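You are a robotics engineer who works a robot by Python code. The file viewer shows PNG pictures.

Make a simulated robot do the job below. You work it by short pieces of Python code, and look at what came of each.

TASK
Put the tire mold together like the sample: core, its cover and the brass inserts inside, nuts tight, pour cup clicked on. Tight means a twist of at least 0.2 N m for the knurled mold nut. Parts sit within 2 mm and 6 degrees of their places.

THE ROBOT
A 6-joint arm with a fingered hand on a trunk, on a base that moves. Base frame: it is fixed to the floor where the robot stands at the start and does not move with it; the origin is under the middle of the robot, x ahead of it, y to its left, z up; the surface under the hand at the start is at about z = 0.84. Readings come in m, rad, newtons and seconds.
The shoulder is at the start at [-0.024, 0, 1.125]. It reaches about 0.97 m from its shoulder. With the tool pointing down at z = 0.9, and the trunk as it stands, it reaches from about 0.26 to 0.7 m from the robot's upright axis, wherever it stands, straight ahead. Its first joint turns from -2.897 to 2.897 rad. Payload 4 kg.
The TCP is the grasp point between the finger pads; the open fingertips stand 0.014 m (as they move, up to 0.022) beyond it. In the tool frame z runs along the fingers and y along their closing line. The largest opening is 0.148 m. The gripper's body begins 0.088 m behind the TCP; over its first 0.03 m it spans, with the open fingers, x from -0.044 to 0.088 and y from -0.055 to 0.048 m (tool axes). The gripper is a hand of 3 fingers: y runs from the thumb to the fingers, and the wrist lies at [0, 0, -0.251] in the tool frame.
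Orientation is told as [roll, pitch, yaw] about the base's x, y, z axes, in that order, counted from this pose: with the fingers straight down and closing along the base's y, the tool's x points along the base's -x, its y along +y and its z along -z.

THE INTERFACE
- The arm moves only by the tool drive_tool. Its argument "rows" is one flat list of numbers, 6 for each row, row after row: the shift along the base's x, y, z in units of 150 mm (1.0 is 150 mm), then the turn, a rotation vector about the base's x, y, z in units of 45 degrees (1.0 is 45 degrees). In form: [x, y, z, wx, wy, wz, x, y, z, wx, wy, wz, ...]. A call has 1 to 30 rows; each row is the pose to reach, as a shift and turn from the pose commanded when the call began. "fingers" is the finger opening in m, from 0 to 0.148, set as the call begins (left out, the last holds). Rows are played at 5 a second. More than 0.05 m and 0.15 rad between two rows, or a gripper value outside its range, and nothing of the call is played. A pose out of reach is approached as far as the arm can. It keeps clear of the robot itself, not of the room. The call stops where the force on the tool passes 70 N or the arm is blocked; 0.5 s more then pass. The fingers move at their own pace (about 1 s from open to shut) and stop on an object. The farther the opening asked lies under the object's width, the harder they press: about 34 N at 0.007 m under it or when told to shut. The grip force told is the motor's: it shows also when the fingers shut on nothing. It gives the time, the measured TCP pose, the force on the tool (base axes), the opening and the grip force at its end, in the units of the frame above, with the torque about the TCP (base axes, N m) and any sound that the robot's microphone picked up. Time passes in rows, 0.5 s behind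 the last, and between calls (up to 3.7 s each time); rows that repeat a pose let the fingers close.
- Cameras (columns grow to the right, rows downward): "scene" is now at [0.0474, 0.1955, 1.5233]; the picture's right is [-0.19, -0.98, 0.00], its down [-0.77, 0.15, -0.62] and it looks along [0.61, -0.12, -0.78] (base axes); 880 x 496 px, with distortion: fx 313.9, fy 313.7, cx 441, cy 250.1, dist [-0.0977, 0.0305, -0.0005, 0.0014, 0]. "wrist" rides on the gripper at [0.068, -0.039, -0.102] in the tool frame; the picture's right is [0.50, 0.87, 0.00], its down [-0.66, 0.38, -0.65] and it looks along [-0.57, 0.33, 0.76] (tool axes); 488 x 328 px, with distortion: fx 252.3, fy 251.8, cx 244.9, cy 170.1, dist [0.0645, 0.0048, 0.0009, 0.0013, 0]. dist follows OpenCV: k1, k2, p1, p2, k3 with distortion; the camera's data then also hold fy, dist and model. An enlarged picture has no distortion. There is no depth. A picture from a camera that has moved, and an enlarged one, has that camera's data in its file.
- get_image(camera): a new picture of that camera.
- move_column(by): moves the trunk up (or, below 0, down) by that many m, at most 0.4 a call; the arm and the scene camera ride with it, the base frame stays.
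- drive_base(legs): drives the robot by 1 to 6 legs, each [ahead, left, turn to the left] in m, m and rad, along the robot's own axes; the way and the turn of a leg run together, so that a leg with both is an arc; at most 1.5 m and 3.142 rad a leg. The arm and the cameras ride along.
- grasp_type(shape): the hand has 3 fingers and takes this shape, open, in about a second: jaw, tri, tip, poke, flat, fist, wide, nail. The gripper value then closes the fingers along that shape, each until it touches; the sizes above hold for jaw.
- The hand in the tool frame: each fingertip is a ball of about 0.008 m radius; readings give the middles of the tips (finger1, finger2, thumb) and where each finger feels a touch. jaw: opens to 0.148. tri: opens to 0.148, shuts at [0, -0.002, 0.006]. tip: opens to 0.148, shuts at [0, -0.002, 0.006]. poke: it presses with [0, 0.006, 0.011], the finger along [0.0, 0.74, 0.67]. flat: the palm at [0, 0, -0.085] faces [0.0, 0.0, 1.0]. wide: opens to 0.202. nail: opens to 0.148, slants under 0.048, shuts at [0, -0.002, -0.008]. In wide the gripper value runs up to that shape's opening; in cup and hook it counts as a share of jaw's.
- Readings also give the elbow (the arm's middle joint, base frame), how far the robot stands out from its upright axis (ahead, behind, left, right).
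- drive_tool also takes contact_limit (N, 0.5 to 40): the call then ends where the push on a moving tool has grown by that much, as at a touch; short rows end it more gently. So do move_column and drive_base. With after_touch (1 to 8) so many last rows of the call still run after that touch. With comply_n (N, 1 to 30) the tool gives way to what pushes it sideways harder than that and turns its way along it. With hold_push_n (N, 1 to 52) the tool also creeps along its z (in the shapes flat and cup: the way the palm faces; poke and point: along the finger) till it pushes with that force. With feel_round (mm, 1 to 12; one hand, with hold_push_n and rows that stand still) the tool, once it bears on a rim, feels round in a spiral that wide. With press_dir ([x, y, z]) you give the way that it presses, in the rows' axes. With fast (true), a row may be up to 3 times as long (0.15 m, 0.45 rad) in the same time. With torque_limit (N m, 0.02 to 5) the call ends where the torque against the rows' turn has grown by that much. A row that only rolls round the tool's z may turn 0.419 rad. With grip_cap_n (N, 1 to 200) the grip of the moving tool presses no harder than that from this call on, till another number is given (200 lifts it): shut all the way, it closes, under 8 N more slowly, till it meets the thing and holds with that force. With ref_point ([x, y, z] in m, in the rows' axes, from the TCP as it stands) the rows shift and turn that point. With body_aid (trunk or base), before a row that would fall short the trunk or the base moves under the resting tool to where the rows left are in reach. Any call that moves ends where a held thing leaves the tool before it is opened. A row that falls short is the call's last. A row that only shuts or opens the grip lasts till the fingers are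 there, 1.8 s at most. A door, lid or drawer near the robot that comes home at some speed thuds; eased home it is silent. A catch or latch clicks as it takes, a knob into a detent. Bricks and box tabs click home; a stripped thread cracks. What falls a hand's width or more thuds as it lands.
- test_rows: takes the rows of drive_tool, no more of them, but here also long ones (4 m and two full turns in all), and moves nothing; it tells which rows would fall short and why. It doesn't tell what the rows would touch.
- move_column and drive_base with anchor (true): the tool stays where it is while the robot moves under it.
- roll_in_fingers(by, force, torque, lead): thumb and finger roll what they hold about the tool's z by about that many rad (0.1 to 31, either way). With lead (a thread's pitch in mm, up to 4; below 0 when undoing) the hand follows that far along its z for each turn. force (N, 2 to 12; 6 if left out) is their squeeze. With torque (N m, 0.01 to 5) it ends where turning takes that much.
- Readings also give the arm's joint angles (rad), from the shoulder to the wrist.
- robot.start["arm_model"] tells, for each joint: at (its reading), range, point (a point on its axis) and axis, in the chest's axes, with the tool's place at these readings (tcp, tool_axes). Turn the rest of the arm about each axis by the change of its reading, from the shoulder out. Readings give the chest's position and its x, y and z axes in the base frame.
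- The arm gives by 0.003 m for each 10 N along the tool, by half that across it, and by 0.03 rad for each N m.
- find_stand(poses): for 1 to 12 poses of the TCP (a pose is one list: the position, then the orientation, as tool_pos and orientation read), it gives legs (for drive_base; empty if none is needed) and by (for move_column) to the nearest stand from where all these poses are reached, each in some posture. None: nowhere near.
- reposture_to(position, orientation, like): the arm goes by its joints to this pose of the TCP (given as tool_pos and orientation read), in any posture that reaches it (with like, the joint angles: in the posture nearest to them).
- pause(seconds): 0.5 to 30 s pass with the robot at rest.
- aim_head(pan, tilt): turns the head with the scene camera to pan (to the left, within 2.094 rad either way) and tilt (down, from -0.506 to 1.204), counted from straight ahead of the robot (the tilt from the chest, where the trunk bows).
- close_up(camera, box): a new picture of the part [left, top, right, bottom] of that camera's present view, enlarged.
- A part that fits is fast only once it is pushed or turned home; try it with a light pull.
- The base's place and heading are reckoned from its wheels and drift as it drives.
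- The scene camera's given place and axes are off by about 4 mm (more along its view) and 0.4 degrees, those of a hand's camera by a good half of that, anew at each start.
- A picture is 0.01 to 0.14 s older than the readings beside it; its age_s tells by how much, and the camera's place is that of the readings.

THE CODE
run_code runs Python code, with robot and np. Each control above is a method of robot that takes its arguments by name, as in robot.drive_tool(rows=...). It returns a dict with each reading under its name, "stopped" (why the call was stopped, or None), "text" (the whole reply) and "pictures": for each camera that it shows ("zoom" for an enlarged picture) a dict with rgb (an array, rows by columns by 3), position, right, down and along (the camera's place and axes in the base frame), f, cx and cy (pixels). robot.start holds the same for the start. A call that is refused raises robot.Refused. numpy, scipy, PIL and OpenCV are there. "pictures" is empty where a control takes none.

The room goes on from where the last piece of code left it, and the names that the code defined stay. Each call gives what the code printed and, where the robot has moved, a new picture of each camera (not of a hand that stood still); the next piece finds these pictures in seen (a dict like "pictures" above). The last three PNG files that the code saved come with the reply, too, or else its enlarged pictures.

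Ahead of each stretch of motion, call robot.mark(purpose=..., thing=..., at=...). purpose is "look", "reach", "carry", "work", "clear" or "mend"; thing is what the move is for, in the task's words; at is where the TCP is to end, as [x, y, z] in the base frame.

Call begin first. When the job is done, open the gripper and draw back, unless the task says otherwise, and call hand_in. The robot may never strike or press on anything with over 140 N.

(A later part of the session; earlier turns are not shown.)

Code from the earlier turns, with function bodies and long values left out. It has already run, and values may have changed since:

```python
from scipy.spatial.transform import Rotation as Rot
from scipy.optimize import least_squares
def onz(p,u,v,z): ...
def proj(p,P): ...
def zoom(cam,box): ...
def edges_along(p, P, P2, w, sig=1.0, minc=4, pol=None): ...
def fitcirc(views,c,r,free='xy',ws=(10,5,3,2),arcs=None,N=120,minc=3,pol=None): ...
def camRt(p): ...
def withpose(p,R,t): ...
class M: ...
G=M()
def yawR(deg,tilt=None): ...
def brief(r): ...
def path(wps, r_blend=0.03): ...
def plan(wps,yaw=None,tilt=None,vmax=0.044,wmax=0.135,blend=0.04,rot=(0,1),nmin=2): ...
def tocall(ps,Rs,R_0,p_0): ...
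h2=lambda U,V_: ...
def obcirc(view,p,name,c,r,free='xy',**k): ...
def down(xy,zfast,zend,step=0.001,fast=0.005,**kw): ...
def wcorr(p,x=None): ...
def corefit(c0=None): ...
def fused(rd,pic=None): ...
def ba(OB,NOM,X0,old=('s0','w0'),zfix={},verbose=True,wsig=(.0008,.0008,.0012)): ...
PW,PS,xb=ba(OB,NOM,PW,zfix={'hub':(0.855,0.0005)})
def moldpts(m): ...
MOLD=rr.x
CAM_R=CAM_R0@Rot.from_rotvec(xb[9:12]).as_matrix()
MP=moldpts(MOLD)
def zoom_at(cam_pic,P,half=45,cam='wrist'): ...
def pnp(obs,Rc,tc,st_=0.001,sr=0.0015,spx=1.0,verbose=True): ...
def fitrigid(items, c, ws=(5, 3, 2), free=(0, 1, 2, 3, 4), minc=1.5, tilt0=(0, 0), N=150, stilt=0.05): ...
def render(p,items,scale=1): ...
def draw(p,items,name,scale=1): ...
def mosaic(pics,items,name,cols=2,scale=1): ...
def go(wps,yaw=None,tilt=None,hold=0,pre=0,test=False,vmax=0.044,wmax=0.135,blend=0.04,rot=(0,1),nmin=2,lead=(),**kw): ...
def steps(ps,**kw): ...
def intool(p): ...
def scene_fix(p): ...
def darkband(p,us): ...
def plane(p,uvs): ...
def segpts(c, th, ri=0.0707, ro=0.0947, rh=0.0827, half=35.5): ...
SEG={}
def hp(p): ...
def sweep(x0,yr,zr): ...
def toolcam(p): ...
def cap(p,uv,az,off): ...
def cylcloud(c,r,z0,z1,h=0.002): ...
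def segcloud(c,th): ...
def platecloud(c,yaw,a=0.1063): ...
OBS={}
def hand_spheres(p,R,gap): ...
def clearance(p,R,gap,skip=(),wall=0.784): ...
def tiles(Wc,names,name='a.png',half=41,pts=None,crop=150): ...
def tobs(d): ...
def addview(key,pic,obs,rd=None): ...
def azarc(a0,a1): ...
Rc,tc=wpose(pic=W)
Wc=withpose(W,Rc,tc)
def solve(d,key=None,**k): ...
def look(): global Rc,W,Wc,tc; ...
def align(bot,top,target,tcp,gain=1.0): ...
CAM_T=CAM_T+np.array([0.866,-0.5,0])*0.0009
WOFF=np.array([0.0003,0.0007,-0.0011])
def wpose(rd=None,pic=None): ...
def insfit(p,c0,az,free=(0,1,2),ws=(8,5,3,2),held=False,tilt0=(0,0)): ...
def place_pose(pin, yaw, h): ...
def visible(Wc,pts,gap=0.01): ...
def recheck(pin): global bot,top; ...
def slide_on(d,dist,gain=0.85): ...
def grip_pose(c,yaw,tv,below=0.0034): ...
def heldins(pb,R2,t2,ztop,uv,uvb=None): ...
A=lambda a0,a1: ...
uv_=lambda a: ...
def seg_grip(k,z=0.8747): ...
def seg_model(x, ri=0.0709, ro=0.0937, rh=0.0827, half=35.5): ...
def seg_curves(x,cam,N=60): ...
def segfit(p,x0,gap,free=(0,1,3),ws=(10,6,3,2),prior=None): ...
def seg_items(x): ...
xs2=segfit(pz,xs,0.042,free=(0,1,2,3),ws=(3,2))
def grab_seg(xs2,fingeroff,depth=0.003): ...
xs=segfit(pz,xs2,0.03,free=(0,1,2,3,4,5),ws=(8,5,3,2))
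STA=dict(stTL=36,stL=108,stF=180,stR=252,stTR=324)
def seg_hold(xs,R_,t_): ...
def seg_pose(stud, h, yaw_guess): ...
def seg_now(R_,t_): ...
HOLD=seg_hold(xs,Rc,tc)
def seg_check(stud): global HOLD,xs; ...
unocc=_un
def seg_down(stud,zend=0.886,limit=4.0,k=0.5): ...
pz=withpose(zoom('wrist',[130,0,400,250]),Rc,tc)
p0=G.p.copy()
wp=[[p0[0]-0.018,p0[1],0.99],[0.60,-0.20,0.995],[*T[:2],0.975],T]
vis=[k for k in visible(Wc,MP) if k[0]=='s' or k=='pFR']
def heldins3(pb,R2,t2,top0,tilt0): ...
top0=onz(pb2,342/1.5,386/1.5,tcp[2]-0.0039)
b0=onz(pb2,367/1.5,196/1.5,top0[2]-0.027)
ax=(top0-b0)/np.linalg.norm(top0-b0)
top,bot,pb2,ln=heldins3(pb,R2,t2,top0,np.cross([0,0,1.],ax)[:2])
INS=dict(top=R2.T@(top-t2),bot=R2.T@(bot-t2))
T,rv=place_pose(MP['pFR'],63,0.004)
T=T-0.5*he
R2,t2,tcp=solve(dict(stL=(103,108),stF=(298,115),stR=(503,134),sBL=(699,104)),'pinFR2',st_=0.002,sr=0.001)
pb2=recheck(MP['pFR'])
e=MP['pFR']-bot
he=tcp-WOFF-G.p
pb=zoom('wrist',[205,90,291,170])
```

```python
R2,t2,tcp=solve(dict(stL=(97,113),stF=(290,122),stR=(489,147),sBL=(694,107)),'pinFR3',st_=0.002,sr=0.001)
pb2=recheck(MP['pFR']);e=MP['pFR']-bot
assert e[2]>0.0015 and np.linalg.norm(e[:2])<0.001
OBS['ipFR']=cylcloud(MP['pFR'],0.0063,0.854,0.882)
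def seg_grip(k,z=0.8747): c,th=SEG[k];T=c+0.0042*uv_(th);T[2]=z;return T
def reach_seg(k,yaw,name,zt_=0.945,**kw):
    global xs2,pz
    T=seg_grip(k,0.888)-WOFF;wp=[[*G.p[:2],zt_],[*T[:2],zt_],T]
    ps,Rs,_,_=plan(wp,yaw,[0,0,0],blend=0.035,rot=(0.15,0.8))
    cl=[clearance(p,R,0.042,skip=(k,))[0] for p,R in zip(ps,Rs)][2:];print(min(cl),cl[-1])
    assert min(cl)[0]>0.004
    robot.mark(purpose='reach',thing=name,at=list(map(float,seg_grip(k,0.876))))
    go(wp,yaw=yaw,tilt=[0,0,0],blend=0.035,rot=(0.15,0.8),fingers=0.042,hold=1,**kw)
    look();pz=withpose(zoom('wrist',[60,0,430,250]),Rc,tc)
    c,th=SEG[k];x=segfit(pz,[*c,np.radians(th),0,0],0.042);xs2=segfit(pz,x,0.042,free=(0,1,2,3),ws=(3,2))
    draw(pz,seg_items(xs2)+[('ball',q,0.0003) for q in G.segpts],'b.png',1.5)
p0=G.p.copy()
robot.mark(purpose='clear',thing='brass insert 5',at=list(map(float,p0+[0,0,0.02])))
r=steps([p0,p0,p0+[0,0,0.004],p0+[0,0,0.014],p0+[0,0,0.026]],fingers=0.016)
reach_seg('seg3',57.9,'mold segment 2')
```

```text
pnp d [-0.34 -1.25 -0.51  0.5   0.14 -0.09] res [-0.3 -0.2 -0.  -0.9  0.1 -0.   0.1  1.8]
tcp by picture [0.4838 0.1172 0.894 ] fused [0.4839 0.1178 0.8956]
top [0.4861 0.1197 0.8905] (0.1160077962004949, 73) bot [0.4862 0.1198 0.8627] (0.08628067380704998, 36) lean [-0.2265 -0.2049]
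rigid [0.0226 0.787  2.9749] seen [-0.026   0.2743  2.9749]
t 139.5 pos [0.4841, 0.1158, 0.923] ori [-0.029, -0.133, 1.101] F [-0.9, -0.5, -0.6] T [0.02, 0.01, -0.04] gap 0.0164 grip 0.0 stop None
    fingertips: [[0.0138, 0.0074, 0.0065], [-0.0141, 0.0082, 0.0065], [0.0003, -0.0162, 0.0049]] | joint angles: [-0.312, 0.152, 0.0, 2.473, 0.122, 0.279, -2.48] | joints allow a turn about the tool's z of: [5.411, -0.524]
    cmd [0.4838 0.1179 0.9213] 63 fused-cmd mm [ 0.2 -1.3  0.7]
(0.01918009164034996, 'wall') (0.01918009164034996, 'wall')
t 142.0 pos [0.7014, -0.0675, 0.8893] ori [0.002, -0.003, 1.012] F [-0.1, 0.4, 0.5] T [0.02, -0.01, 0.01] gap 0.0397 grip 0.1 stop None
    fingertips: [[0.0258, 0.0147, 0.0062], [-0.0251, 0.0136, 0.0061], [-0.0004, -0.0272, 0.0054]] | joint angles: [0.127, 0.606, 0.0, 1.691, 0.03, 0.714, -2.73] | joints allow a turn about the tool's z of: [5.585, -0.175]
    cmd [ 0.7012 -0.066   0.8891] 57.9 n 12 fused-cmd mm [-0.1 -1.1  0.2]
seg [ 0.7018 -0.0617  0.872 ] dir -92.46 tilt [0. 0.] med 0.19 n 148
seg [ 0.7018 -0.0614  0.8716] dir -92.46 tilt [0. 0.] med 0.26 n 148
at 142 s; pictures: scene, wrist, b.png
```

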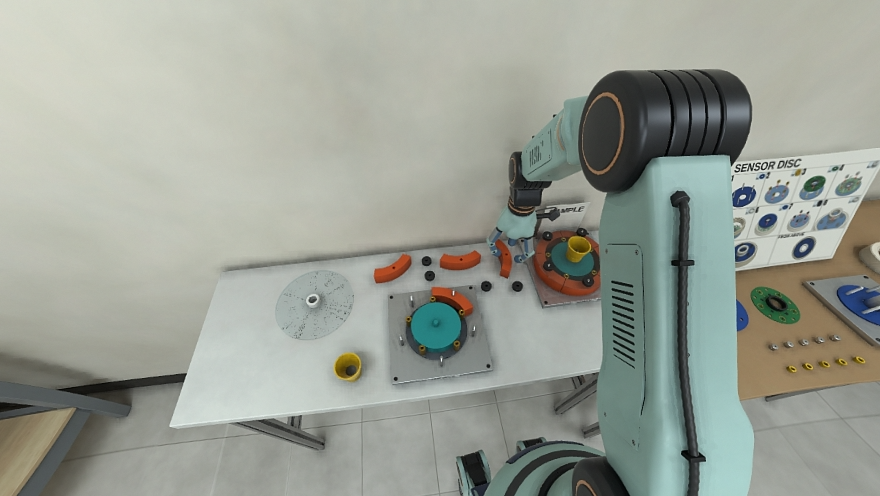

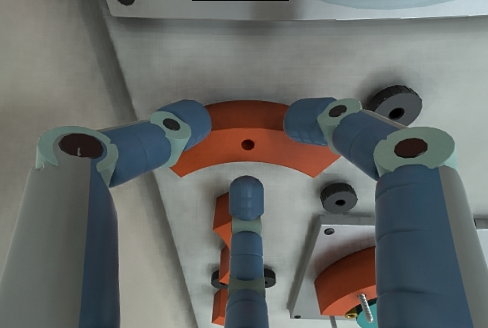

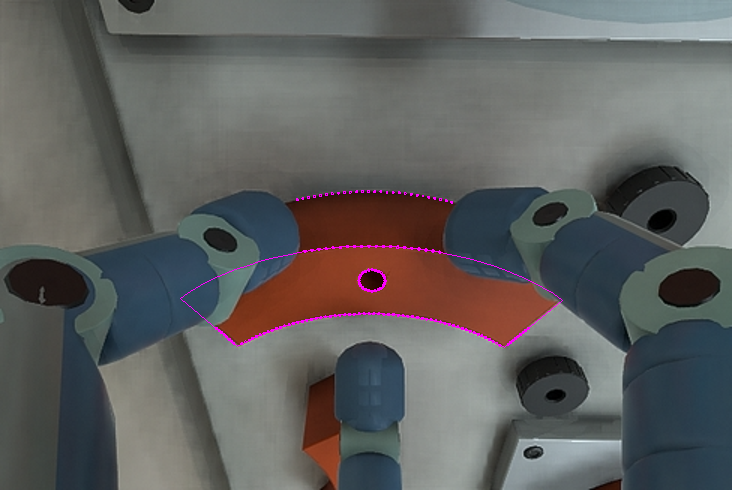

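```python
BOX=[90,0,410,250]
def grab_seg(xs2,fingeroff,depth=0.0035):
    tcp=tc-Rc@CAM_R.T@CAM_T;th=np.degrees(xs2[3])
    T=xs2[:3]+0.0042*uv_(th)+[0,0,0.0057-depth];d=T-tcp;he=tcp-WOFF-G.p;d[:2]+=0.4*he[:2]
    yaw=th+fingeroff;yaw+=360*round((G.yaw-yaw)/360);print('d',d*1e3,'yaw',yaw)
    assert np.linalg.norm(d[:2])<0.006 and abs(yaw-G.yaw)<4
    go([G.p+d*[1,1,0.35],G.p+d],yaw=yaw,vmax=0.006,blend=0.003,rot=(0,0.5))
    steps([G.p]*3,fingers=0.0,grip_cap_n=7)
    look();pz=withpose(zoom('wrist',BOX),Rc,tc)
    x=segfit(pz,xs2,0.03,free=(0,1,3),ws=(8,5,3));x=segfit(pz,x,0.03,free=(0,1,2,3,4,5),ws=(3,2))
    return pz,x
def carry_seg(k,stud,yguess,name,zt_=0.965,via=()):
    global HOLD,vis
    HOLD=seg_hold(xs,Rc,tc)
    assert np.linalg.norm(xs[4:])<0.07 and 0.024<G.last['finger_gap']<0.034
    T,yw,rv=seg_pose(stud,0.007,yguess);T=T-WOFF;p0=G.p.copy();print(HOLD[0],T,yw,rv)
    robot.mark(purpose='carry',thing=name,at=[float(T[0]),float(T[1]),0.887])
    go([[*G.p[:2],zt_],*via,[*T[:2],zt_],T],yaw=yw,tilt=rv,lead=[p0+[0,0,0.003]],vmax=0.04,wmax=0.147,blend=0.03,hold=1,rot=(0.2,0.9),grip_cap_n=11)
    del OBS[k];OBS['g'+stud]=segcloud([*MP[stud][:2],0.8827],STA[stud]-2.95)
    look();vis=[q for q in visible(Wc,MP,0.03) if q[0] in 'si' or q=='cknob'];vis=[q for q in vis if q!=stud];print(vis)
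    tiles(Wc,vis[:6],crop=100)
ps_=withpose(zoom('scene',[385,282,490,372]),*PS['s1'])
q=fitcirc(ps_,[*MP['pFR'][:2],0.8818],0.003,'xy',ws=(4,2));print(q[0][:2]-MP['pFR'][:2],q[1]);MP['ipFR']=np.r_[q[0][:2],0.8826]
kn=fitcirc(ps_,MP['cknob'],0.005,'xy',ws=(4,2),minc=0.5);print('knob',kn);MP['cknob']=kn[0][:3]
_un=unocc;unocc=lambda p,P,gap:np.ones(len(P),bool);segfit(ps_,[*MP['stTR'][:2],0.8827,np.radians(-39),0,0],0,ws=(6,4,2));unocc=_un;print(MP['stTR'])
pz,xs=grab_seg(xs2,150)
carry_seg('seg3','stR',39,'mold segment 2')
```

```text
[-0.0003  0.0006] 0.626286730707719
knob (array([0.5382, 0.1556, 0.8944, 0.005 ]), 0.1938991553608338, 120)
seg [0.6033 0.1028 0.8827] dir -39.35 tilt [0. 0.] med 0.35 n 237
[0.6031 0.1023 0.9038]
d [  0.1196   0.3445 -14.6651] yaw 57.544504574945606
t 143.1 pos [0.7007, -0.0669, 0.8752] ori [0.001, -0.002, 1.001] F [0.3, 0.0, 0.0] T [-0.01, 0.0, 0.0] gap 0.0397 grip 0.1 stop None
    fingertips: [[0.0258, 0.0147, 0.0062], [-0.0251, 0.0136, 0.0061], [-0.0004, -0.0272, 0.0054]] | joint angles: [0.126, 0.632, 0.0, 1.693, 0.03, 0.686, -2.721] | joints allow a turn about the tool's z of: [5.585, -0.175]
    cmd [ 0.7013 -0.0657  0.8744] 57.54 n 4 fused-cmd mm [-0.7 -1.   0.6]
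t 144.6 pos [0.7006, -0.0669, 0.8752] ori [-0.001, -0.002, 1.001] F [0.0, -0.7, -0.3] T [-0.04, 0.0, 0.0] gap 0.0262 grip 6.7 stop None
    mean force: [-0.04, 0.2, -0.14] | fingertips: [[0.0179, 0.0093, 0.0048], [-0.0187, 0.0128, 0.0066], [0.0005, -0.0176, 0.0051]] | touch: [[0.0121, 0.0109, 0.005], [-0.0152, 0.0103, 0.0059], [-0.0036, -0.0149, 0.0063]] | joint angles: [0.126, 0.632, 0.0, 1.693, 0.03, 0.684, -2.721] | joints allow a turn about the tool's z of: [5.585, -0.175]
    cmd [ 0.7013 -0.0657  0.8744] 57.54 fused-cmd mm [-0.5 -1.1  0.6]
seg [ 0.7    -0.0608  0.8716] dir -91.32 tilt [0. 0.] med 0.3 n 130
seg [ 0.7    -0.061   0.8722] dir -91.33 tilt [-2.09  0.04] med 0.27 n 127
[-0.0039  0.0039  0.0016] [0.5083 0.0709 0.9451] 37.68493161134946 [ 0.0357 -0.015   0.    ]
t 147.7 pos [0.51, 0.0696, 0.9451] ori [0.016, -0.033, 0.652] F [-0.4, 0.4, -1.6] T [-0.02, -0.02, 0.03] gap 0.0263 grip 11.4 stop None
    fingertips: [[0.0154, 0.01, 0.0053], [-0.0196, 0.0121, 0.0056], [0.0005, -0.0176, 0.0051]] | touch: [[0.0115, 0.0118, 0.0052], [-0.0159, 0.0091, 0.0057], [-0.0041, -0.0133, 0.0052]] | joint angles: [-0.194, 0.134, 0.0, 2.351, 0.005, 0.504, -2.037] | joints allow a turn about the tool's z of: [5.061, -0.873]
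    cmd [0.5083 0.0709 0.9451] 37.68 n 13 fused-cmd mm [ 1.7 -0.6  0.5]
['stTL', 'stL', 'stTR', 'sTL', 'sBL', 'sBR', 'sTR', 'ipFL', 'ipT']
at 148 s; pictures: scene, wrist, a.png
```

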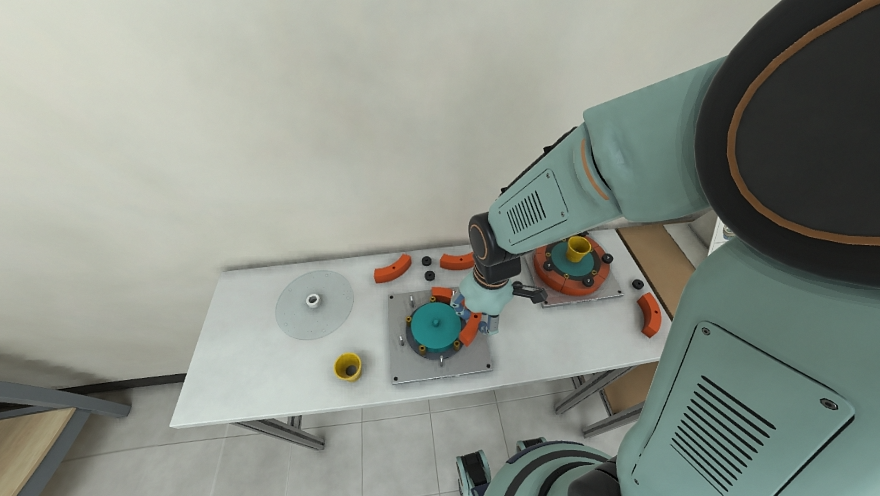

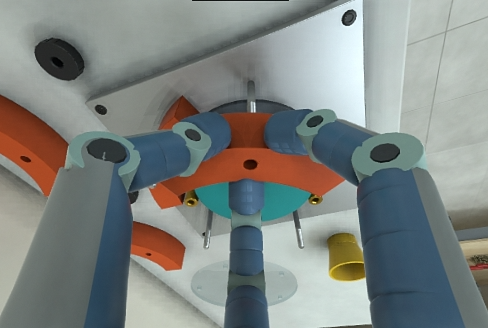

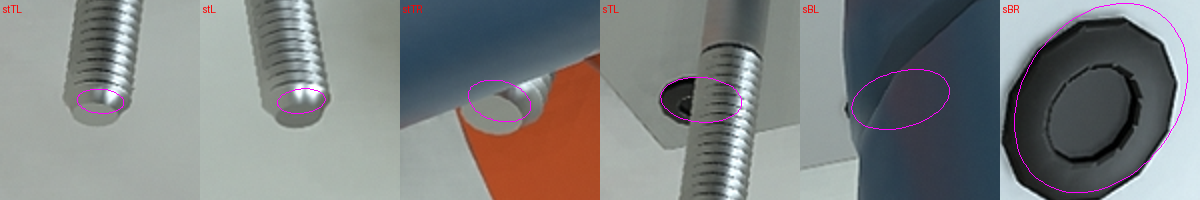

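```python
R2,t2,tcp=solve(dict(stTL=(95,115),stL=(298,116),stTR=(492,114),sBR=(1090,117)),None,st_=0.002,sr=0.001,spx=1.5)
def seg_check(stud):
    global xs,HOLD
    pz=withpose(zoom('wrist',BOX),R2,t2)
    xs=segfit(pz,seg_now(R2,t2),0.028,free=(0,1,2,3,4,5),ws=(8,5,3,2));HOLD=seg_hold(xs,R2,t2)
    f,Rs=seg_model(xs);b=xs[:3]-0.0318*Rs[:,2]
    print('bottom hole to stud top mm',(MP[stud]-b)*1e3,'dir err',(np.degrees(MOLD[2]-xs[3])+STA[stud]+180)%360-180,'hold',HOLD[0])
    return pz
pz=seg_check('stR')
psg=withpose(zoom('scene',[440,295,510,355]),*PS['s1'])
_un=unocc;unocc=lambda p,P,gap:np.ones(len(P),bool);xq=segfit(psg,xs,0,free=(0,1,3),ws=(6,4,2));unocc=_un
mosaic([pz],[seg_items(xs)+[('ball',q,0.0003) for q in G.segpts[:0]]+[('circ',[*MP['stR'][:2],0.851],0.003)]],'b.png',cols=1,scale=2)
draw(psg,seg_items(xs),'c.png',0.75)
```

```text
pnp d [-0.71 -0.32 -0.68 -0.56  0.12 -0.23] res [-0.  -0.6 -0.9 -1.1 -0.2  1.2  0.8 -0. ]
tcp by picture [0.5093 0.0707 0.9441] fused [0.5097 0.0704 0.9459]
seg [0.5107 0.0769 0.943 ] dir -113.75 tilt [-1.2  -0.06] med 0.28 n 121
bottom hole to stud top mm [-1.4275  0.8571 -7.3419] dir err 2.796529545313547 hold [-0.0048  0.004   0.0013]
seg [0.5111 0.078  0.943 ] dir -113.75 tilt [-1.2  -0.06] med 0.33 n 161
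at 148 s; pictures: b.png, c.png
```

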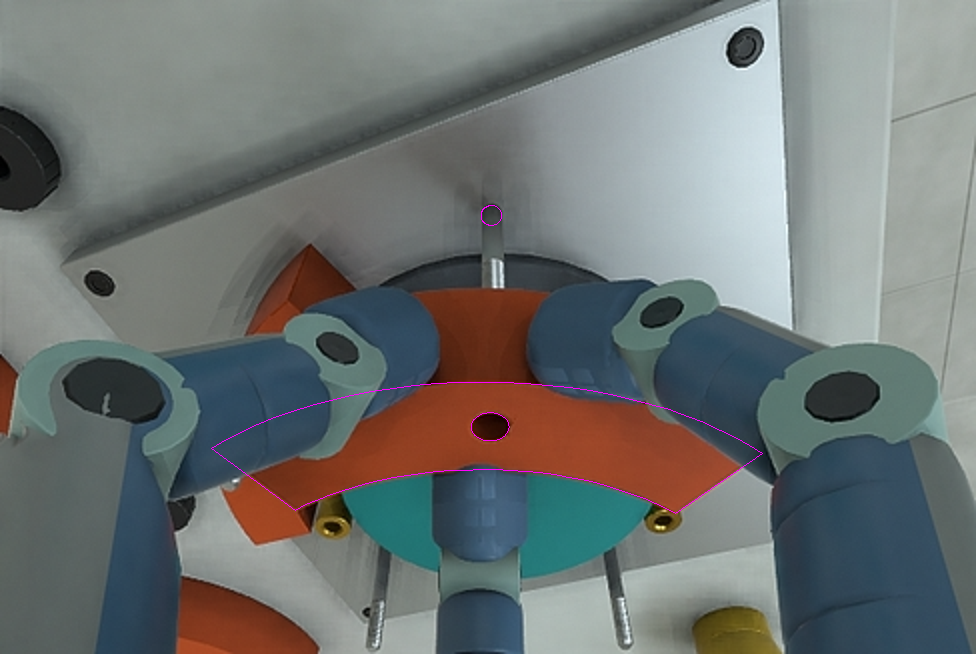

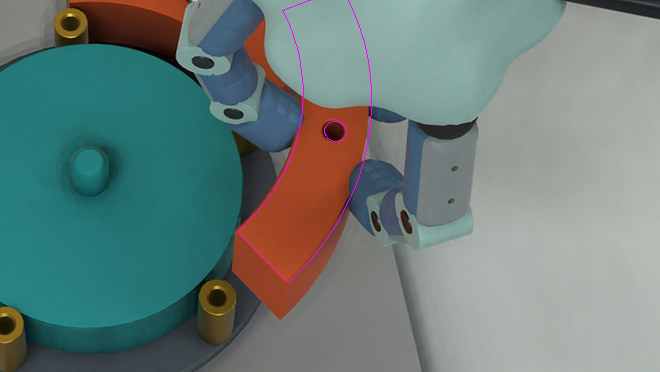

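```python
def seg_down(stud,zend=0.881,limit=4.0,k=0.4,nudge=(0,0,0)):
    T,yw,rv=seg_pose(stud,0.003,G.yaw);T=T+nudge;Rt=R2@CAM_R.T;tcp=t2-Rt@CAM_T
    dR=yawR(yw,rv)@Rt.T;Rn=dR@yawR(G.yaw,G.tilt)
    v=least_squares(lambda v:Rot.from_matrix(yawR(v[0],[v[1],v[2],0])@Rn.T).as_rotvec(),[G.yaw,0,0]).x
    he=tcp-WOFF-G.p;Tc=G.p+(T-tcp)+k*he*[1,1,0];print('move',(Tc-G.p)*1e3,'hover err',he*1e3,'yaw',v[0])
    ztop=0.9038+0.003+0.0318;D=ztop-zend
    dz=[0.0015,0.003,0.0045,0.006,0.008]+list(np.linspace(0.008,D-0.008,10)[1:])+list(np.arange(D-0.0065,D+1e-6,0.001))
    R1=yawR(v[0],[v[1],v[2],0]);R_0=yawR(G.yaw,G.tilt)
    ps=[G.p+(Tc-G.p)*[0.8,0.8,0.5],Tc]+[Tc-[0,0,z] for z in dz]
    r=robot.drive_tool(rows=tocall(ps,[R1]*len(ps),R_0,G.p),contact_limit=limit)
    G.yaw=v[0];G.tilt=np.array([v[1],v[2],0]);G.p=np.r_[Tc[:2],fused(r)[0][2]] if r['stopped'] else ps[-1]
    G.last=r;brief(r);print('cmd',G.p);return seg_state(stud)
def seg_state(stud):
    look();pz=withpose(zoom('wrist',BOX),Rc,tc);x=segfit(pz,seg_now(Rc,tc),0.028,free=(0,1,2,3,4,5),ws=(8,5,3,2))
    print('over seat mm',(x[2]-0.8827)*1e3,'xy',(x[:2]-MP[stud][:2])*1e3,'dir err',(np.degrees(MOLD[2]-x[3])+STA[stud]+180)%360-180)
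    return x
x=seg_down('stR',nudge=np.array([-0.0001,-0.0003,0]))
```

```text
move [-0.9036 -0.5308 -4.4629] hover err [ 0.7184 -0.8478  0.0129] yaw 40.47139068619796
t 150.6 pos [0.5072, 0.0692, 0.9183] ori [0.036, -0.042, 0.702] F [-0.2, 0.1, -0.1] T [-0.01, -0.02, -0.01] gap 0.0269 grip 11.2 stop stopped in row 12: the force on the tool changed by as much as was asked; the commanded pose now lies on the row's line, as far along as the tool got
    fingertips: [[0.0154, 0.01, 0.0053], [-0.0197, 0.0113, 0.0059], [0.0005, -0.0176, 0.0051]] | touch: [[0.01, 0.0119, 0.0046], [-0.0159, 0.0089, 0.0058], [-0.0033, -0.0139, 0.0048]] | joint angles: [-0.169, 0.204, 0.0, 2.374, 0.079, 0.415, -2.178] | joints allow a turn about the tool's z of: [5.236, -0.873] | stopped in row 12: the force on the tool changed by as much as was asked; the commanded pose now lies on the row's line, as far along as the tool got
cmd [0.5074 0.0704 0.9182]
seg [0.5084 0.0761 0.9159] dir -111.72 tilt [-0.14 -0.44] med 0.21 n 123
over seat mm 33.19882396063956 xy [-0.8816 -0.9665] dir err 0.7661016146151951
at 151 s; pictures: scene, wrist, 437_zoom.png
```

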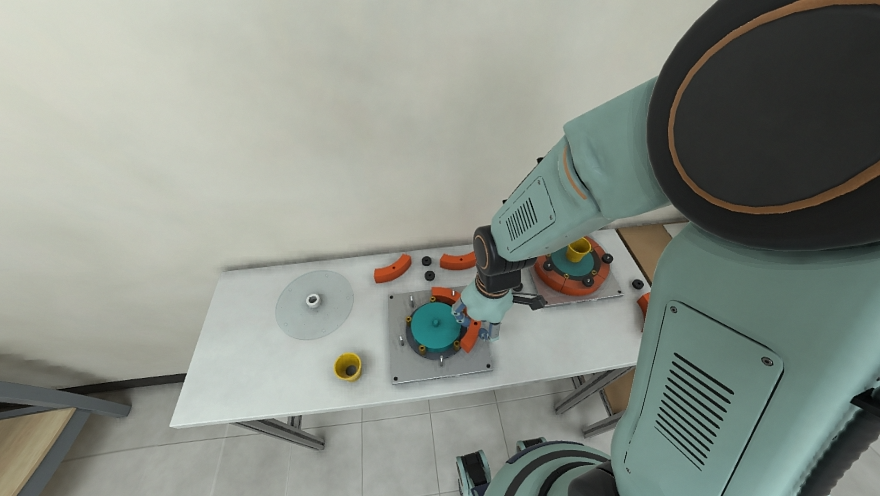

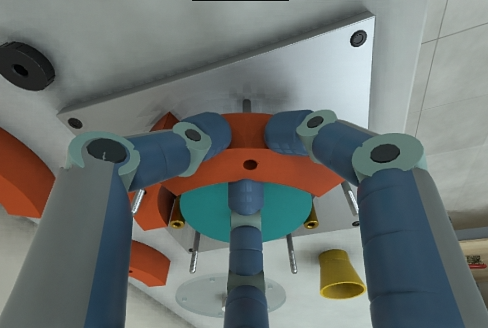

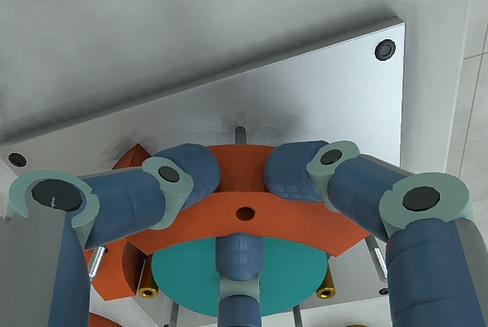

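```python
tiles(Wc,['stTL','stL','stTR','stF','sBR','sTR'],crop=100)
pz=withpose(zoom('wrist',[110,100,230,240]),Rc,tc)
draw(pz,[],'b.png',1.5)
```

```text
at 151 s; pictures: a.png, b.png
```

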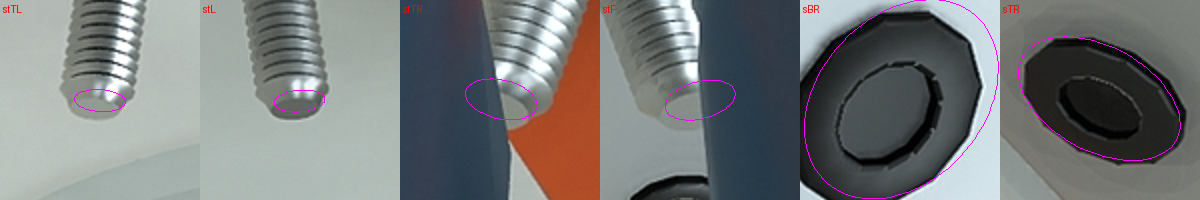

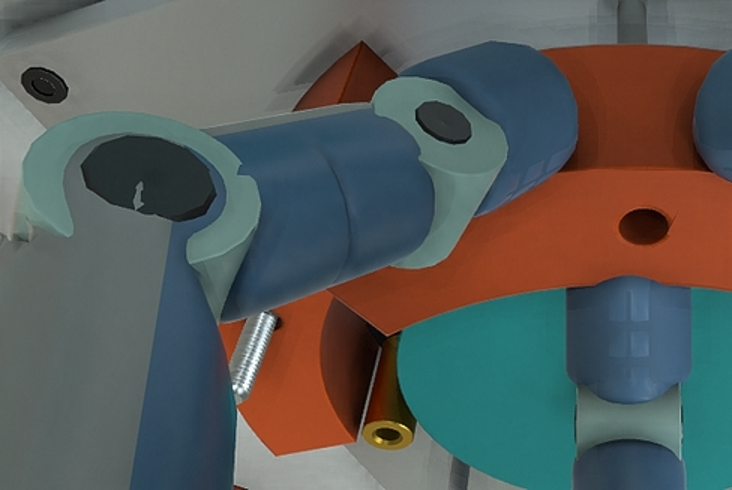

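```python
R2,t2,tcp=solve(dict(stTL=(95,108),stL=(296,109),sBR=(889,116),sTR=(1099,108)),None,st_=0.002,sr=0.001,spx=1.5)
pz=seg_check('stR')
f,Rs=seg_model(xs)
def polar(P): d=P[:,:2]-MOLD[:2];return np.c_[np.linalg.norm(d,axis=1)*1e3,(np.degrees(np.arctan2(d[:,1],d[:,0])-MOLD[2]))%360,P[:,2]*1e3]
rr=np.array([0.0709,0.0937])
print('held bottom corners',polar(f(rr,np.array([35.5,35.5]),-0.0318)),polar(f(rr,np.array([-35.5,-35.5]),-0.0318)))
pn=withpose(zoom('wrist',[110,100,230,240]),R2,t2)
print('neighbour foot corner',polar(onz(pn,362/1.5,41/1.5,0.851)[None]))
psg=withpose(zoom('scene',[420,275,500,355]),*PS['s1']);draw(psg,seg_items(xs)+seg_items(np.r_[MP['stTR'][:2],0.8827,np.radians(-38.95),0,0]),'c.png',1)
```

```text
pnp d [-0.56 -0.37 -0.1  -0.62 -0.03 -0.04] res [ 0.5 -0.6 -0.7 -0.7  0.7  0.1 -0.7  0.9]
tcp by picture [0.5067 0.0693 0.9166] fused [0.5069 0.069  0.9179]
seg [0.5078 0.0757 0.9158] dir -111.72 tilt [-0.18 -0.45] med 0.21 n 123
bottom hole to stud top mm [ 1.1921  1.4991 19.8829] dir err 0.7683848202335639 hold [-0.0049  0.0041  0.0012]
held bottom corners [[ 72.702  286.257  884.3016]
 [ 95.5011 286.3701 884.4119]] [[ 72.0693 216.9304 883.6092]
 [ 94.8653 216.6425 883.4969]]
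neighbour foot corner [[ 92.9469 288.0361 851.    ]]
at 151 s; pictures: c.png
```

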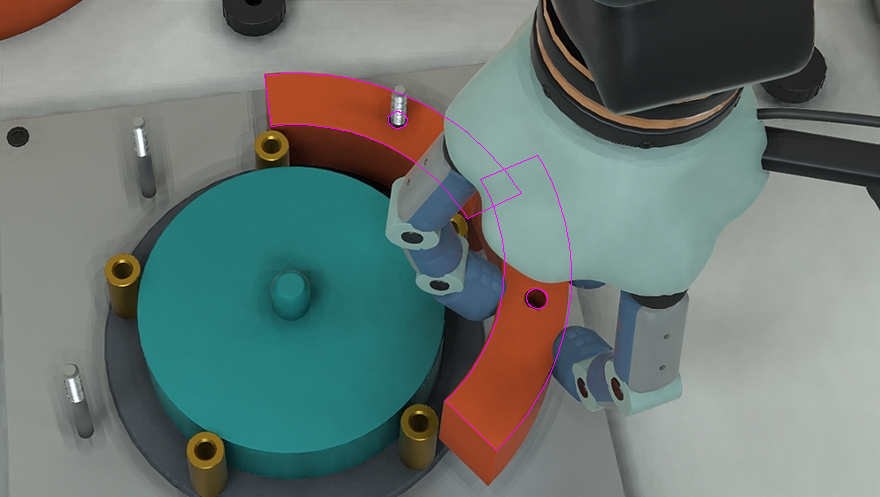

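```python
def segfit2(pw,psn,x0,gap=0.028,ws=(5,3,2)):
    x=np.array(x0,float);Rw,ow=camRt(pw);Rt=Rw@CAM_R.T;C,r=hand_spheres(ow-Rt@CAM_T,Rt,gap)
    def un(p,P,n):
        o=np.array(p['position']);D=P-o;L=np.linalg.norm(D,axis=1);D/=L[:,None];s=D@(C[:n]-o).T;d2=((C[:n]-o)**2).sum(1)[None]-s**2
        return ~((d2<(r[:n]+0.002)**2)&(s<L[:,None]+0.002)).any(1)
    for w in ws:
        ob_=[]
        for p,n_,wt in((pw,len(r)-5,1.0),(psn,len(r),0.7)):
            cam=np.array(p['position']);P,P2,v=seg_curves(x,cam);e,n,ok=edges_along(p,P,P2,w,minc=2);ok&=v&un(p,P,n_);ob_.append((p,cam,e,n,ok,wt))
        f=lambda z:np.concatenate([wt*((proj(p,seg_curves(z,cam)[0][ok])-e[ok])*n[ok]).sum(1) for p,cam,e,n,ok,wt in ob_]+[z[4:6]/0.1])
        res=least_squares(f,x,loss='cauchy',f_scale=max(0.7,w/4),x_scale=1e-3);x=res.x
    print('seg2',x[:3],'dir',round(np.degrees(x[3]),2),'tilt',np.round(np.degrees(x[4:]),2),'med',round(float(np.median(np.abs(res.fun))),2),[o[4].sum() for o in ob_])
    return x
Rs_,ts_=pnp([(psg,(138.5,121.5),MP['stTL']),(psg,(71,369.5),MP['stL']),(psg,(399.5,91),MP['stTR']),(psg,(17,137),MP['sTL'])],*PS['s1'],st_=0.0007,sr=0.0003)
psg2=withpose(psg,Rs_,ts_)
x2=segfit2(pz,psg2,xs);f,Rs=seg_model(x2);b=x2[:3]-0.0318*Rs[:,2];print((MP['stR']-b)*1e3,'dir err',(np.degrees(MOLD[2]-x2[3])+STA['stR']+180)%360-180,seg_hold(x2,R2,t2)[0])
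```

```text
pnp d [-0.1   0.07  0.07  0.   -0.01 -0.02] res [ 0.   0.6 -0.4  0.6  0.1 -0.1  0.3 -1.2]
seg2 [0.5082 0.0765 0.9149] dir -111.55 tilt [ 0.33 -0.35] med 0.19 [np.int64(124), np.int64(134)]
[ 0.8644  0.4373 20.7757] dir err 0.5984383164513929 [-0.0057  0.0044  0.0022]
at 151 s; pictures: none, as the robot has not moved
```

```python
HOLD=seg_hold(x2,R2,t2)
def seg_more(d,dyaw,over,limit=4.0):
    R_0=yawR(G.yaw,G.tilt);R1=yawR(G.yaw+dyaw,G.tilt);Tc=G.p+np.r_[d[:2],0]
    n=max(1,int(np.ceil((over-0.011)/0.0045)))
    dz=[0,0.001,0.0025,0.004]+list(np.linspace(0.004,over-0.0065,n+1)[1:])+list(np.arange(over-0.005,over+0.0021,0.001))
    ps=[Tc-[0,0,z] for z in dz]
    r=robot.drive_tool(rows=tocall(ps,[R1]*len(ps),R_0,G.p),contact_limit=limit)
    G.yaw+=dyaw;G.p=np.r_[Tc[:2],fused(r)[0][2]] if r['stopped'] else ps[-1];G.last=r;brief(r);print('cmd',G.p)
seg_more([0.0009,0.0005],0.6,x2[2]-0.8827)
x=seg_state('stR')
```

```text
t 154.8 pos [0.5084, 0.07, 0.8865] ori [0.037, -0.044, 0.712] F [-0.3, -0.7, 1.1] T [-0.02, 0.0, 0.01] gap 0.0258 grip 10.9 stop stopped in row 17: the force on the tool changed by as much as was asked; the commanded pose now lies on the row's line, as far along as the tool got
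    fingertips: [[0.0154, 0.01, 0.0053], [-0.0195, 0.0118, 0.0061], [0.0003, -0.0164, 0.0048]] | touch: [[0.01, 0.0118, 0.0055], [-0.0163, 0.0091, 0.0057], [-0.0042, -0.0138, 0.0048]] | joint angles: [-0.169, 0.298, 0.0, 2.375, 0.099, 0.321, -2.211] | joints allow a turn about the tool's z of: [5.236, -0.698] | stopped in row 17: the force on the tool changed by as much as was asked; the commanded pose now lies on the row's line, as far along as the tool got
cmd [0.5083 0.0709 0.8862]
seg [0.5089 0.077  0.8849] dir -112.04 tilt [-0.42 -1.28] med 0.21 n 113
over seat mm 2.2094005807750117 xy [-0.3541 -0.0923] dir err 1.0947469129082492
at 155 s; pictures: scene, wrist, 451_zoom.png
```

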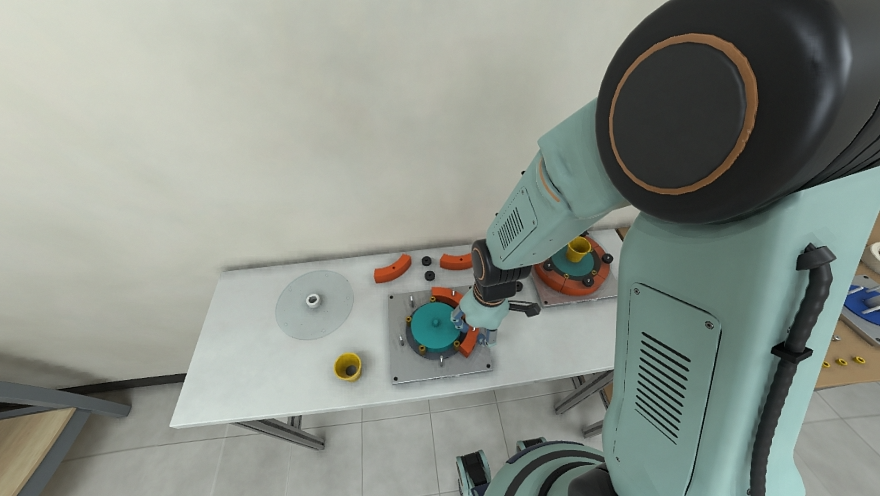

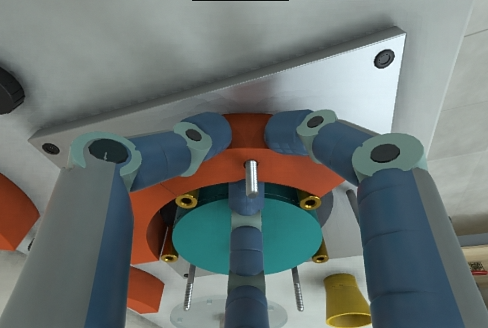

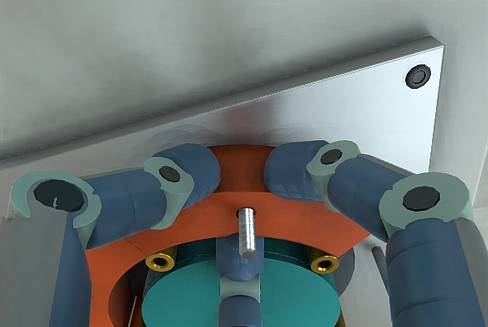

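```python
def release_seg(name):
    p0=G.p.copy();robot.mark(purpose='clear',thing=name,at=list(map(float,p0+[0,0,0.04])))
    steps([p0,p0+[0,0,0.003],p0+[0,0,0.012],p0+[0,0,0.026],p0+[0,0,0.04]],fingers=round(G.last['finger_gap']+0.005,4))
def mold_check(studs,box=[380,275,495,385]):
    global unocc
    p=withpose(zoom('scene',box),*PS['s1']);_un=unocc;unocc=lambda p,P,gap:np.ones(len(P),bool);it=[]
    for s in studs:
        x0=np.r_[MP[s][:2],0.8827,MOLD[2]+np.radians(STA[s]),0,0];it+=seg_items(x0)
    unocc=_un
    kn=fitcirc(p,MP['cknob'],0.005,'xy',ws=(6,4,2),minc=0.5);MP['cknob']=kn[0][:3];print('knob off',(kn[0][:2]-MOLD[:2])*1e3)
    draw(p,it,'c.png')
release_seg('mold segment 2')
reach_seg('seg1',-5.4,'mold segment 3')
mold_check(['stTR','stR'])
```

```text
t 156.4 pos [0.5092, 0.0695, 0.9269] ori [0.037, -0.044, 0.712] F [-0.4, -0.4, -0.1] T [0.03, 0.02, 0.02] gap 0.0303 grip 0.1 stop None
    fingertips: [[0.0199, 0.0108, 0.006], [-0.0195, 0.0118, 0.0061], [0.0001, -0.0236, 0.0063]] | joint angles: [-0.171, 0.183, 0.0, 2.365, 0.073, 0.445, -2.18] | joints allow a turn about the tool's z of: [5.236, -0.698]
    cmd [0.5083 0.0709 0.9262] 41.07 fused-cmd mm [ 0.4 -1.1  0.7]
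(0.024592501735749443, 'studs') (0.025094569196944538, 'wall')
t 159.3 pos [0.7094, 0.2294, 0.8889] ori [0.0, 0.006, -0.098] F [1.1, -0.3, -0.4] T [-0.03, 0.01, 0.04] gap 0.0417 grip 0.1 stop None
    fingertips: [[0.0249, 0.0153, 0.0061], [-0.025, 0.014, 0.0065], [0.0, -0.0286, 0.0058]] | joint angles: [-0.408, 0.724, 0.0, 1.464, -0.07, 0.836, -1.023] | joints allow a turn about the tool's z of: [4.014, -1.92]
    cmd [0.7097 0.229  0.8891] -5.4 n 14 fused-cmd mm [-0.3  0.5  0. ]
seg [0.7142 0.231  0.872 ] dir -155.39 tilt [0. 0.] med 0.26 n 147
seg [0.7141 0.2309 0.8722] dir -155.4 tilt [0. 0.] med 0.25 n 147
knob off [-0.1425  1.4445]
at 159 s; pictures: scene, wrist, b.png, c.png
```

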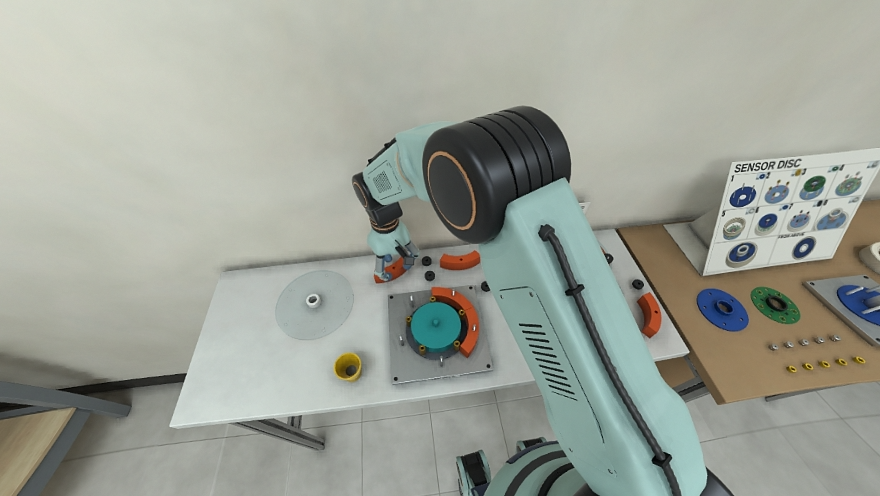

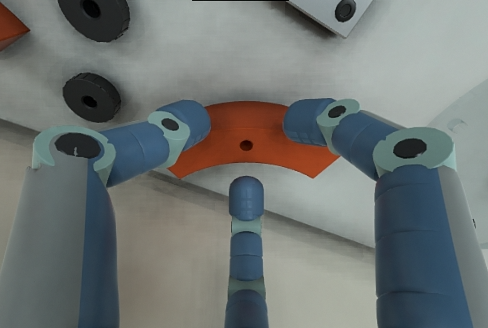

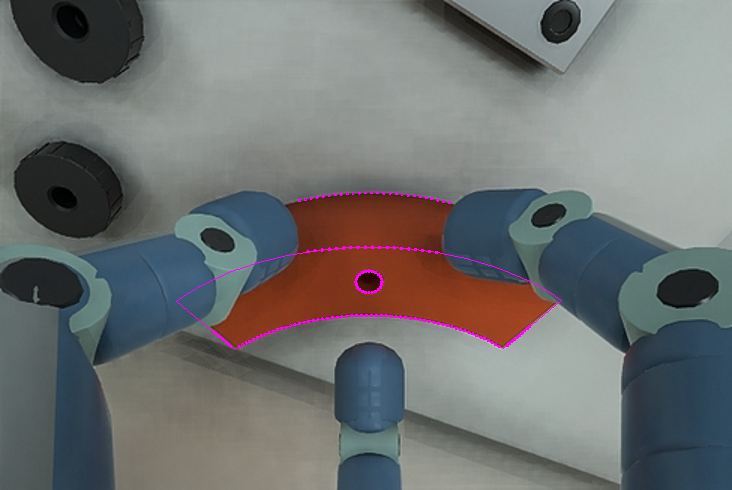

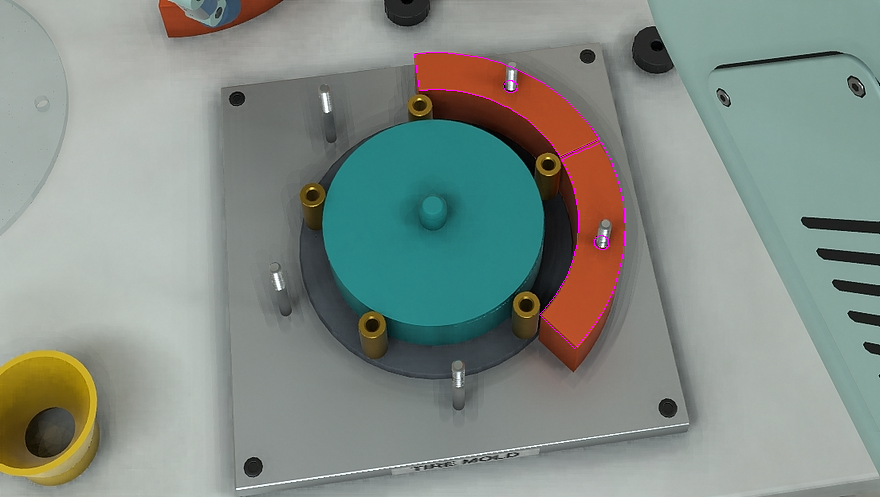

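```python
import inspect
def grab_seg(xs2,fingeroff,depth=0.0035):
    tcp=tc-Rc@CAM_R.T@CAM_T;th=np.degrees(xs2[3])
    T=xs2[:3]+0.005*uv_(th)+[0,0,0.0057-depth];d=T-tcp;he=tcp-WOFF-G.p;d[:2]+=0.4*he[:2]
    yaw=th+fingeroff;yaw+=360*round((G.yaw-yaw)/360);print('d',d*1e3,'yaw',yaw)
    assert np.linalg.norm(d[:2])<0.006 and abs(yaw-G.yaw)<4
    go([G.p+d*[1,1,0.35],G.p+d],yaw=yaw,vmax=0.006,blend=0.003,rot=(0,0.5))
    steps([G.p]*3,fingers=0.0,grip_cap_n=7.9)
    look();pz=withpose(zoom('wrist',BOX),Rc,tc)
    x=segfit(pz,xs2,0.03,free=(0,1,3),ws=(8,5,3));x=segfit(pz,x,0.03,free=(0,1,2,3,4,5),ws=(3,2))
    return pz,x
def carry_seg(k,stud,yguess,name,zt_=0.965,via=()):
    global HOLD,vis
    HOLD=seg_hold(xs,Rc,tc)
    assert np.linalg.norm(xs[4:])<0.07 and 0.022<G.last['finger_gap']<0.034
    T,yw,rv=seg_pose(stud,0.007,yguess);T=T-WOFF;p0=G.p.copy();print(HOLD[0],T,yw,rv)
    robot.mark(purpose='carry',thing=name,at=[float(T[0]),float(T[1]),0.887])
    go([[*G.p[:2],zt_],*via,[*T[:2],zt_],T],yaw=yw,tilt=rv,lead=[p0+[0,0,0.003]],vmax=0.04,wmax=0.147,blend=0.03,hold=1,rot=(0.12,0.95))
    del OBS[k];OBS['g'+stud]=segcloud([*MP[stud][:2],0.8827],STA[stud]-2.95)
    look();vis=[q for q in visible(Wc,MP,0.04) if q[0]=='s'];vis=[q for q in vis if q!=stud];print(vis)
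    tiles(Wc,vis[:7],crop=90)
pz,xs=grab_seg(xs2,150)
carry_seg('seg1','stF',-33,'mold segment 3')
```

```text
d [ -0.2067  -0.9815 -13.6696] yaw -5.400075031272394
t 160.4 pos [0.7107, 0.2293, 0.8755] ori [0.0, 0.004, -0.096] F [0.1, 0.9, 0.0] T [0.0, -0.02, -0.03] gap 0.0417 grip 0.2 stop None
    fingertips: [[0.0249, 0.0153, 0.0061], [-0.025, 0.014, 0.0065], [0.0, -0.0286, 0.0058]] | joint angles: [-0.405, 0.749, 0.0, 1.466, -0.072, 0.81, -1.025] | joints allow a turn about the tool's z of: [4.014, -1.92]
    cmd [0.7095 0.228  0.8754] -5.4 n 4 fused-cmd mm [ 0.5  0.8 -0.6]
t 161.9 pos [0.7108, 0.2293, 0.8756] ori [0.0, 0.004, -0.096] F [-0.1, -0.5, 0.0] T [-0.02, 0.01, 0.02] gap 0.0282 grip 7.8 stop None
    mean force: [0.01, -0.22, 0.25] | fingertips: [[0.0179, 0.0086, 0.005], [-0.0193, 0.0115, 0.0054], [0.0002, -0.0198, 0.0041]] | touch: [[0.0122, 0.0114, 0.0048], [-0.0139, 0.0087, 0.0062], [-0.0036, -0.0163, 0.0048]] | joint angles: [-0.405, 0.749, 0.0, 1.466, -0.072, 0.81, -1.025] | joints allow a turn about the tool's z of: [4.014, -1.92]
    cmd [0.7095 0.228  0.8754] -5.4 fused-cmd mm [ 0.6  0.8 -0.6]
seg [0.7147 0.232  0.8722] dir -155.06 tilt [0. 0.] med 0.29 n 130
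seg [0.7148 0.232  0.8725] dir -154.96 tilt [-0.72  1.87] med 0.32 n 130
[-0.0035  0.0034  0.0008] [0.4511 0.157  0.9444] -33.558661372031324 [-0.0032 -0.0314  0.    ]
t 164.9 pos [0.4531, 0.156, 0.9436] ori [0.014, -0.026, -0.588] F [0.8, 0.0, -0.9] T [-0.01, 0.02, 0.0] gap 0.0272 grip 8.3 stop None
    fingertips: [[0.017, 0.0102, 0.005], [-0.0203, 0.0107, 0.0054], [0.0002, -0.0187, 0.0056]] | touch: [[0.011, 0.0122, 0.0047], [-0.0154, 0.0094, 0.0054], [-0.0044, -0.0145, 0.0049]] | joint angles: [-0.539, 0.11, 0.0, 2.431, -0.188, 0.469, -0.283] | joints allow a turn about the tool's z of: [3.316, -2.618]
    cmd [0.4511 0.157  0.9444] -33.56 n 14 fused-cmd mm [ 1.4 -0.9 -1. ]
['stTL', 'stL', 'stR', 'stTR', 'sTL', 'sBL', 'sBR', 'sTR']
at 165 s; pictures: scene, wrist, a.png
```

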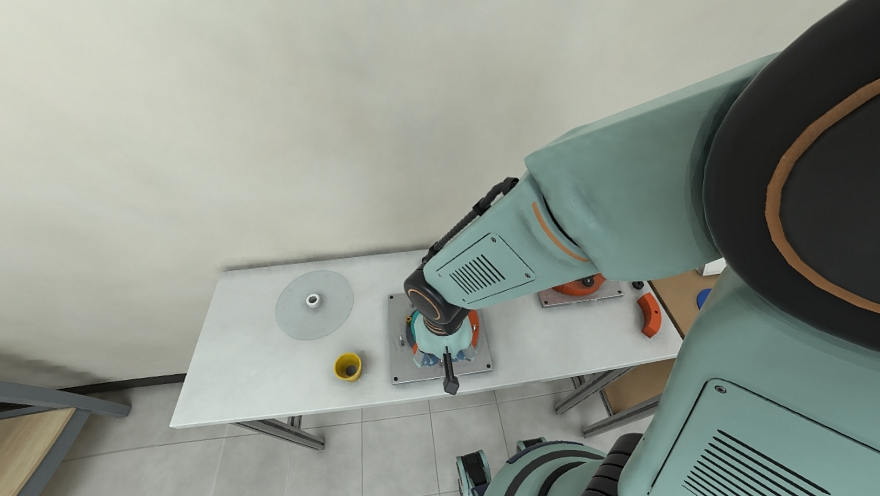

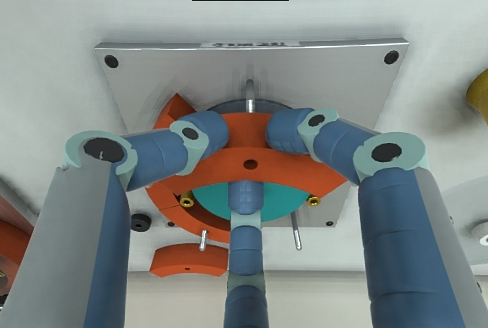

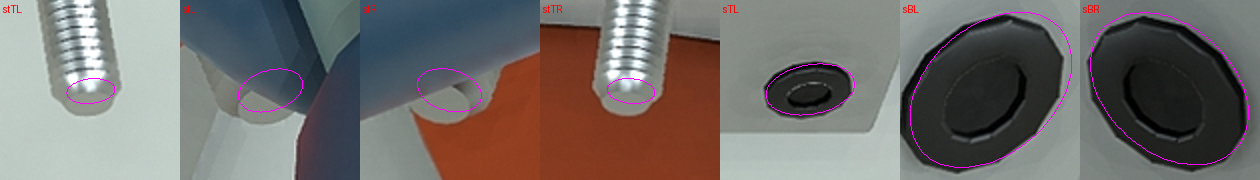

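```python
R2,t2,tcp=solve(dict(stTL=(88,103),stTR=(628,104),sTL=(809,96),sBL=(984,99),sBR=(1163,100)),None,st_=0.002,sr=0.001,spx=1.5)
def seg_check2(stud,bias=0.0008):
    global xs,HOLD
    pz=seg_check(stud);x=xs.copy();o=pz['position'];x[:3]=o+(x[:3]-o)*(1+bias/(o[2]-x[2]))
    xs=segfit(pz,x,0.028,free=(0,1,3,4,5),ws=(3,2));HOLD=seg_hold(xs,R2,t2)
    f,Rs=seg_model(xs);b=xs[:3]-0.0318*Rs[:,2];e=MP[stud]-b;de=(np.degrees(MOLD[2]-xs[3])+STA[stud]+180)%360-180
    print('bottom hole to stud top mm',e*1e3,'dir err',de,'hold',HOLD[0]);return e,de
e,de=seg_check2('stF')
assert np.linalg.norm(e[:2])<0.004 and abs(de)<5
x=seg_down('stF',k=0.25)
```

```text
pnp d [-0.24  0.37 -0.61  0.33  0.53 -0.44] res [ 0.1 -1.  -0.5 -1.3 -0.3  0.7  1.1  0.7 -0.6  0.5]
tcp by picture [0.4528 0.1567 0.9421] fused [0.4528 0.1556 0.9439]
seg [0.458  0.1576 0.9422] dir 174.4 tilt [-0.63  0.43] med 0.14 n 125
bottom hole to stud top mm [-1.4622  1.3377 -6.5538] dir err 2.6489423254182327 hold [-0.0038  0.0036  0.0001]
seg [0.4586 0.1576 0.9414] dir 174.71 tilt [-0.09  0.42] med 0.22 n 130
bottom hole to stud top mm [-2.158   1.0516 -5.7518] dir err 2.3391826229266712 hold [-0.0044  0.0039  0.0009]
move [-2.0163  0.5225 -2.7949] hover err [ 1.3568 -0.9645 -1.159 ] yaw -31.221531329298003
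t 170.2 pos [0.4487, 0.1569, 0.8861] ori [0.016, -0.034, -0.548] F [-0.9, 0.1, 1.0] T [0.0, -0.01, -0.01] gap 0.0273 grip 8.0 stop stopped in row 23: the force on the tool changed by as much as was asked; the commanded pose now lies on the row's line, as far along as the tool got
    fingertips: [[0.017, 0.0102, 0.005], [-0.0203, 0.0107, 0.0054], [0.0002, -0.0187, 0.0056]] | touch: [[0.0124, 0.0113, 0.0047], [-0.0167, 0.0096, 0.0056], [-0.0038, -0.0146, 0.0056]] | joint angles: [-0.536, 0.274, 0.0, 2.468, -0.344, 0.269, -0.164] | joints allow a turn about the tool's z of: [3.142, -2.793] | stopped in row 23: the force on the tool changed by as much as was asked; the commanded pose now lies on the row's line, as far along as the tool got
cmd [0.4491 0.1575 0.8859]
seg [0.4539 0.157  0.8849] dir 178.89 tilt [ 0.44 -0.66] med 0.24 n 113
over seat mm 2.238305945172714 xy [-2.3143 -1.5166] dir err -1.84083972341935
at 170 s; pictures: scene, wrist, 473_zoom.png, 476_zoom.png
```

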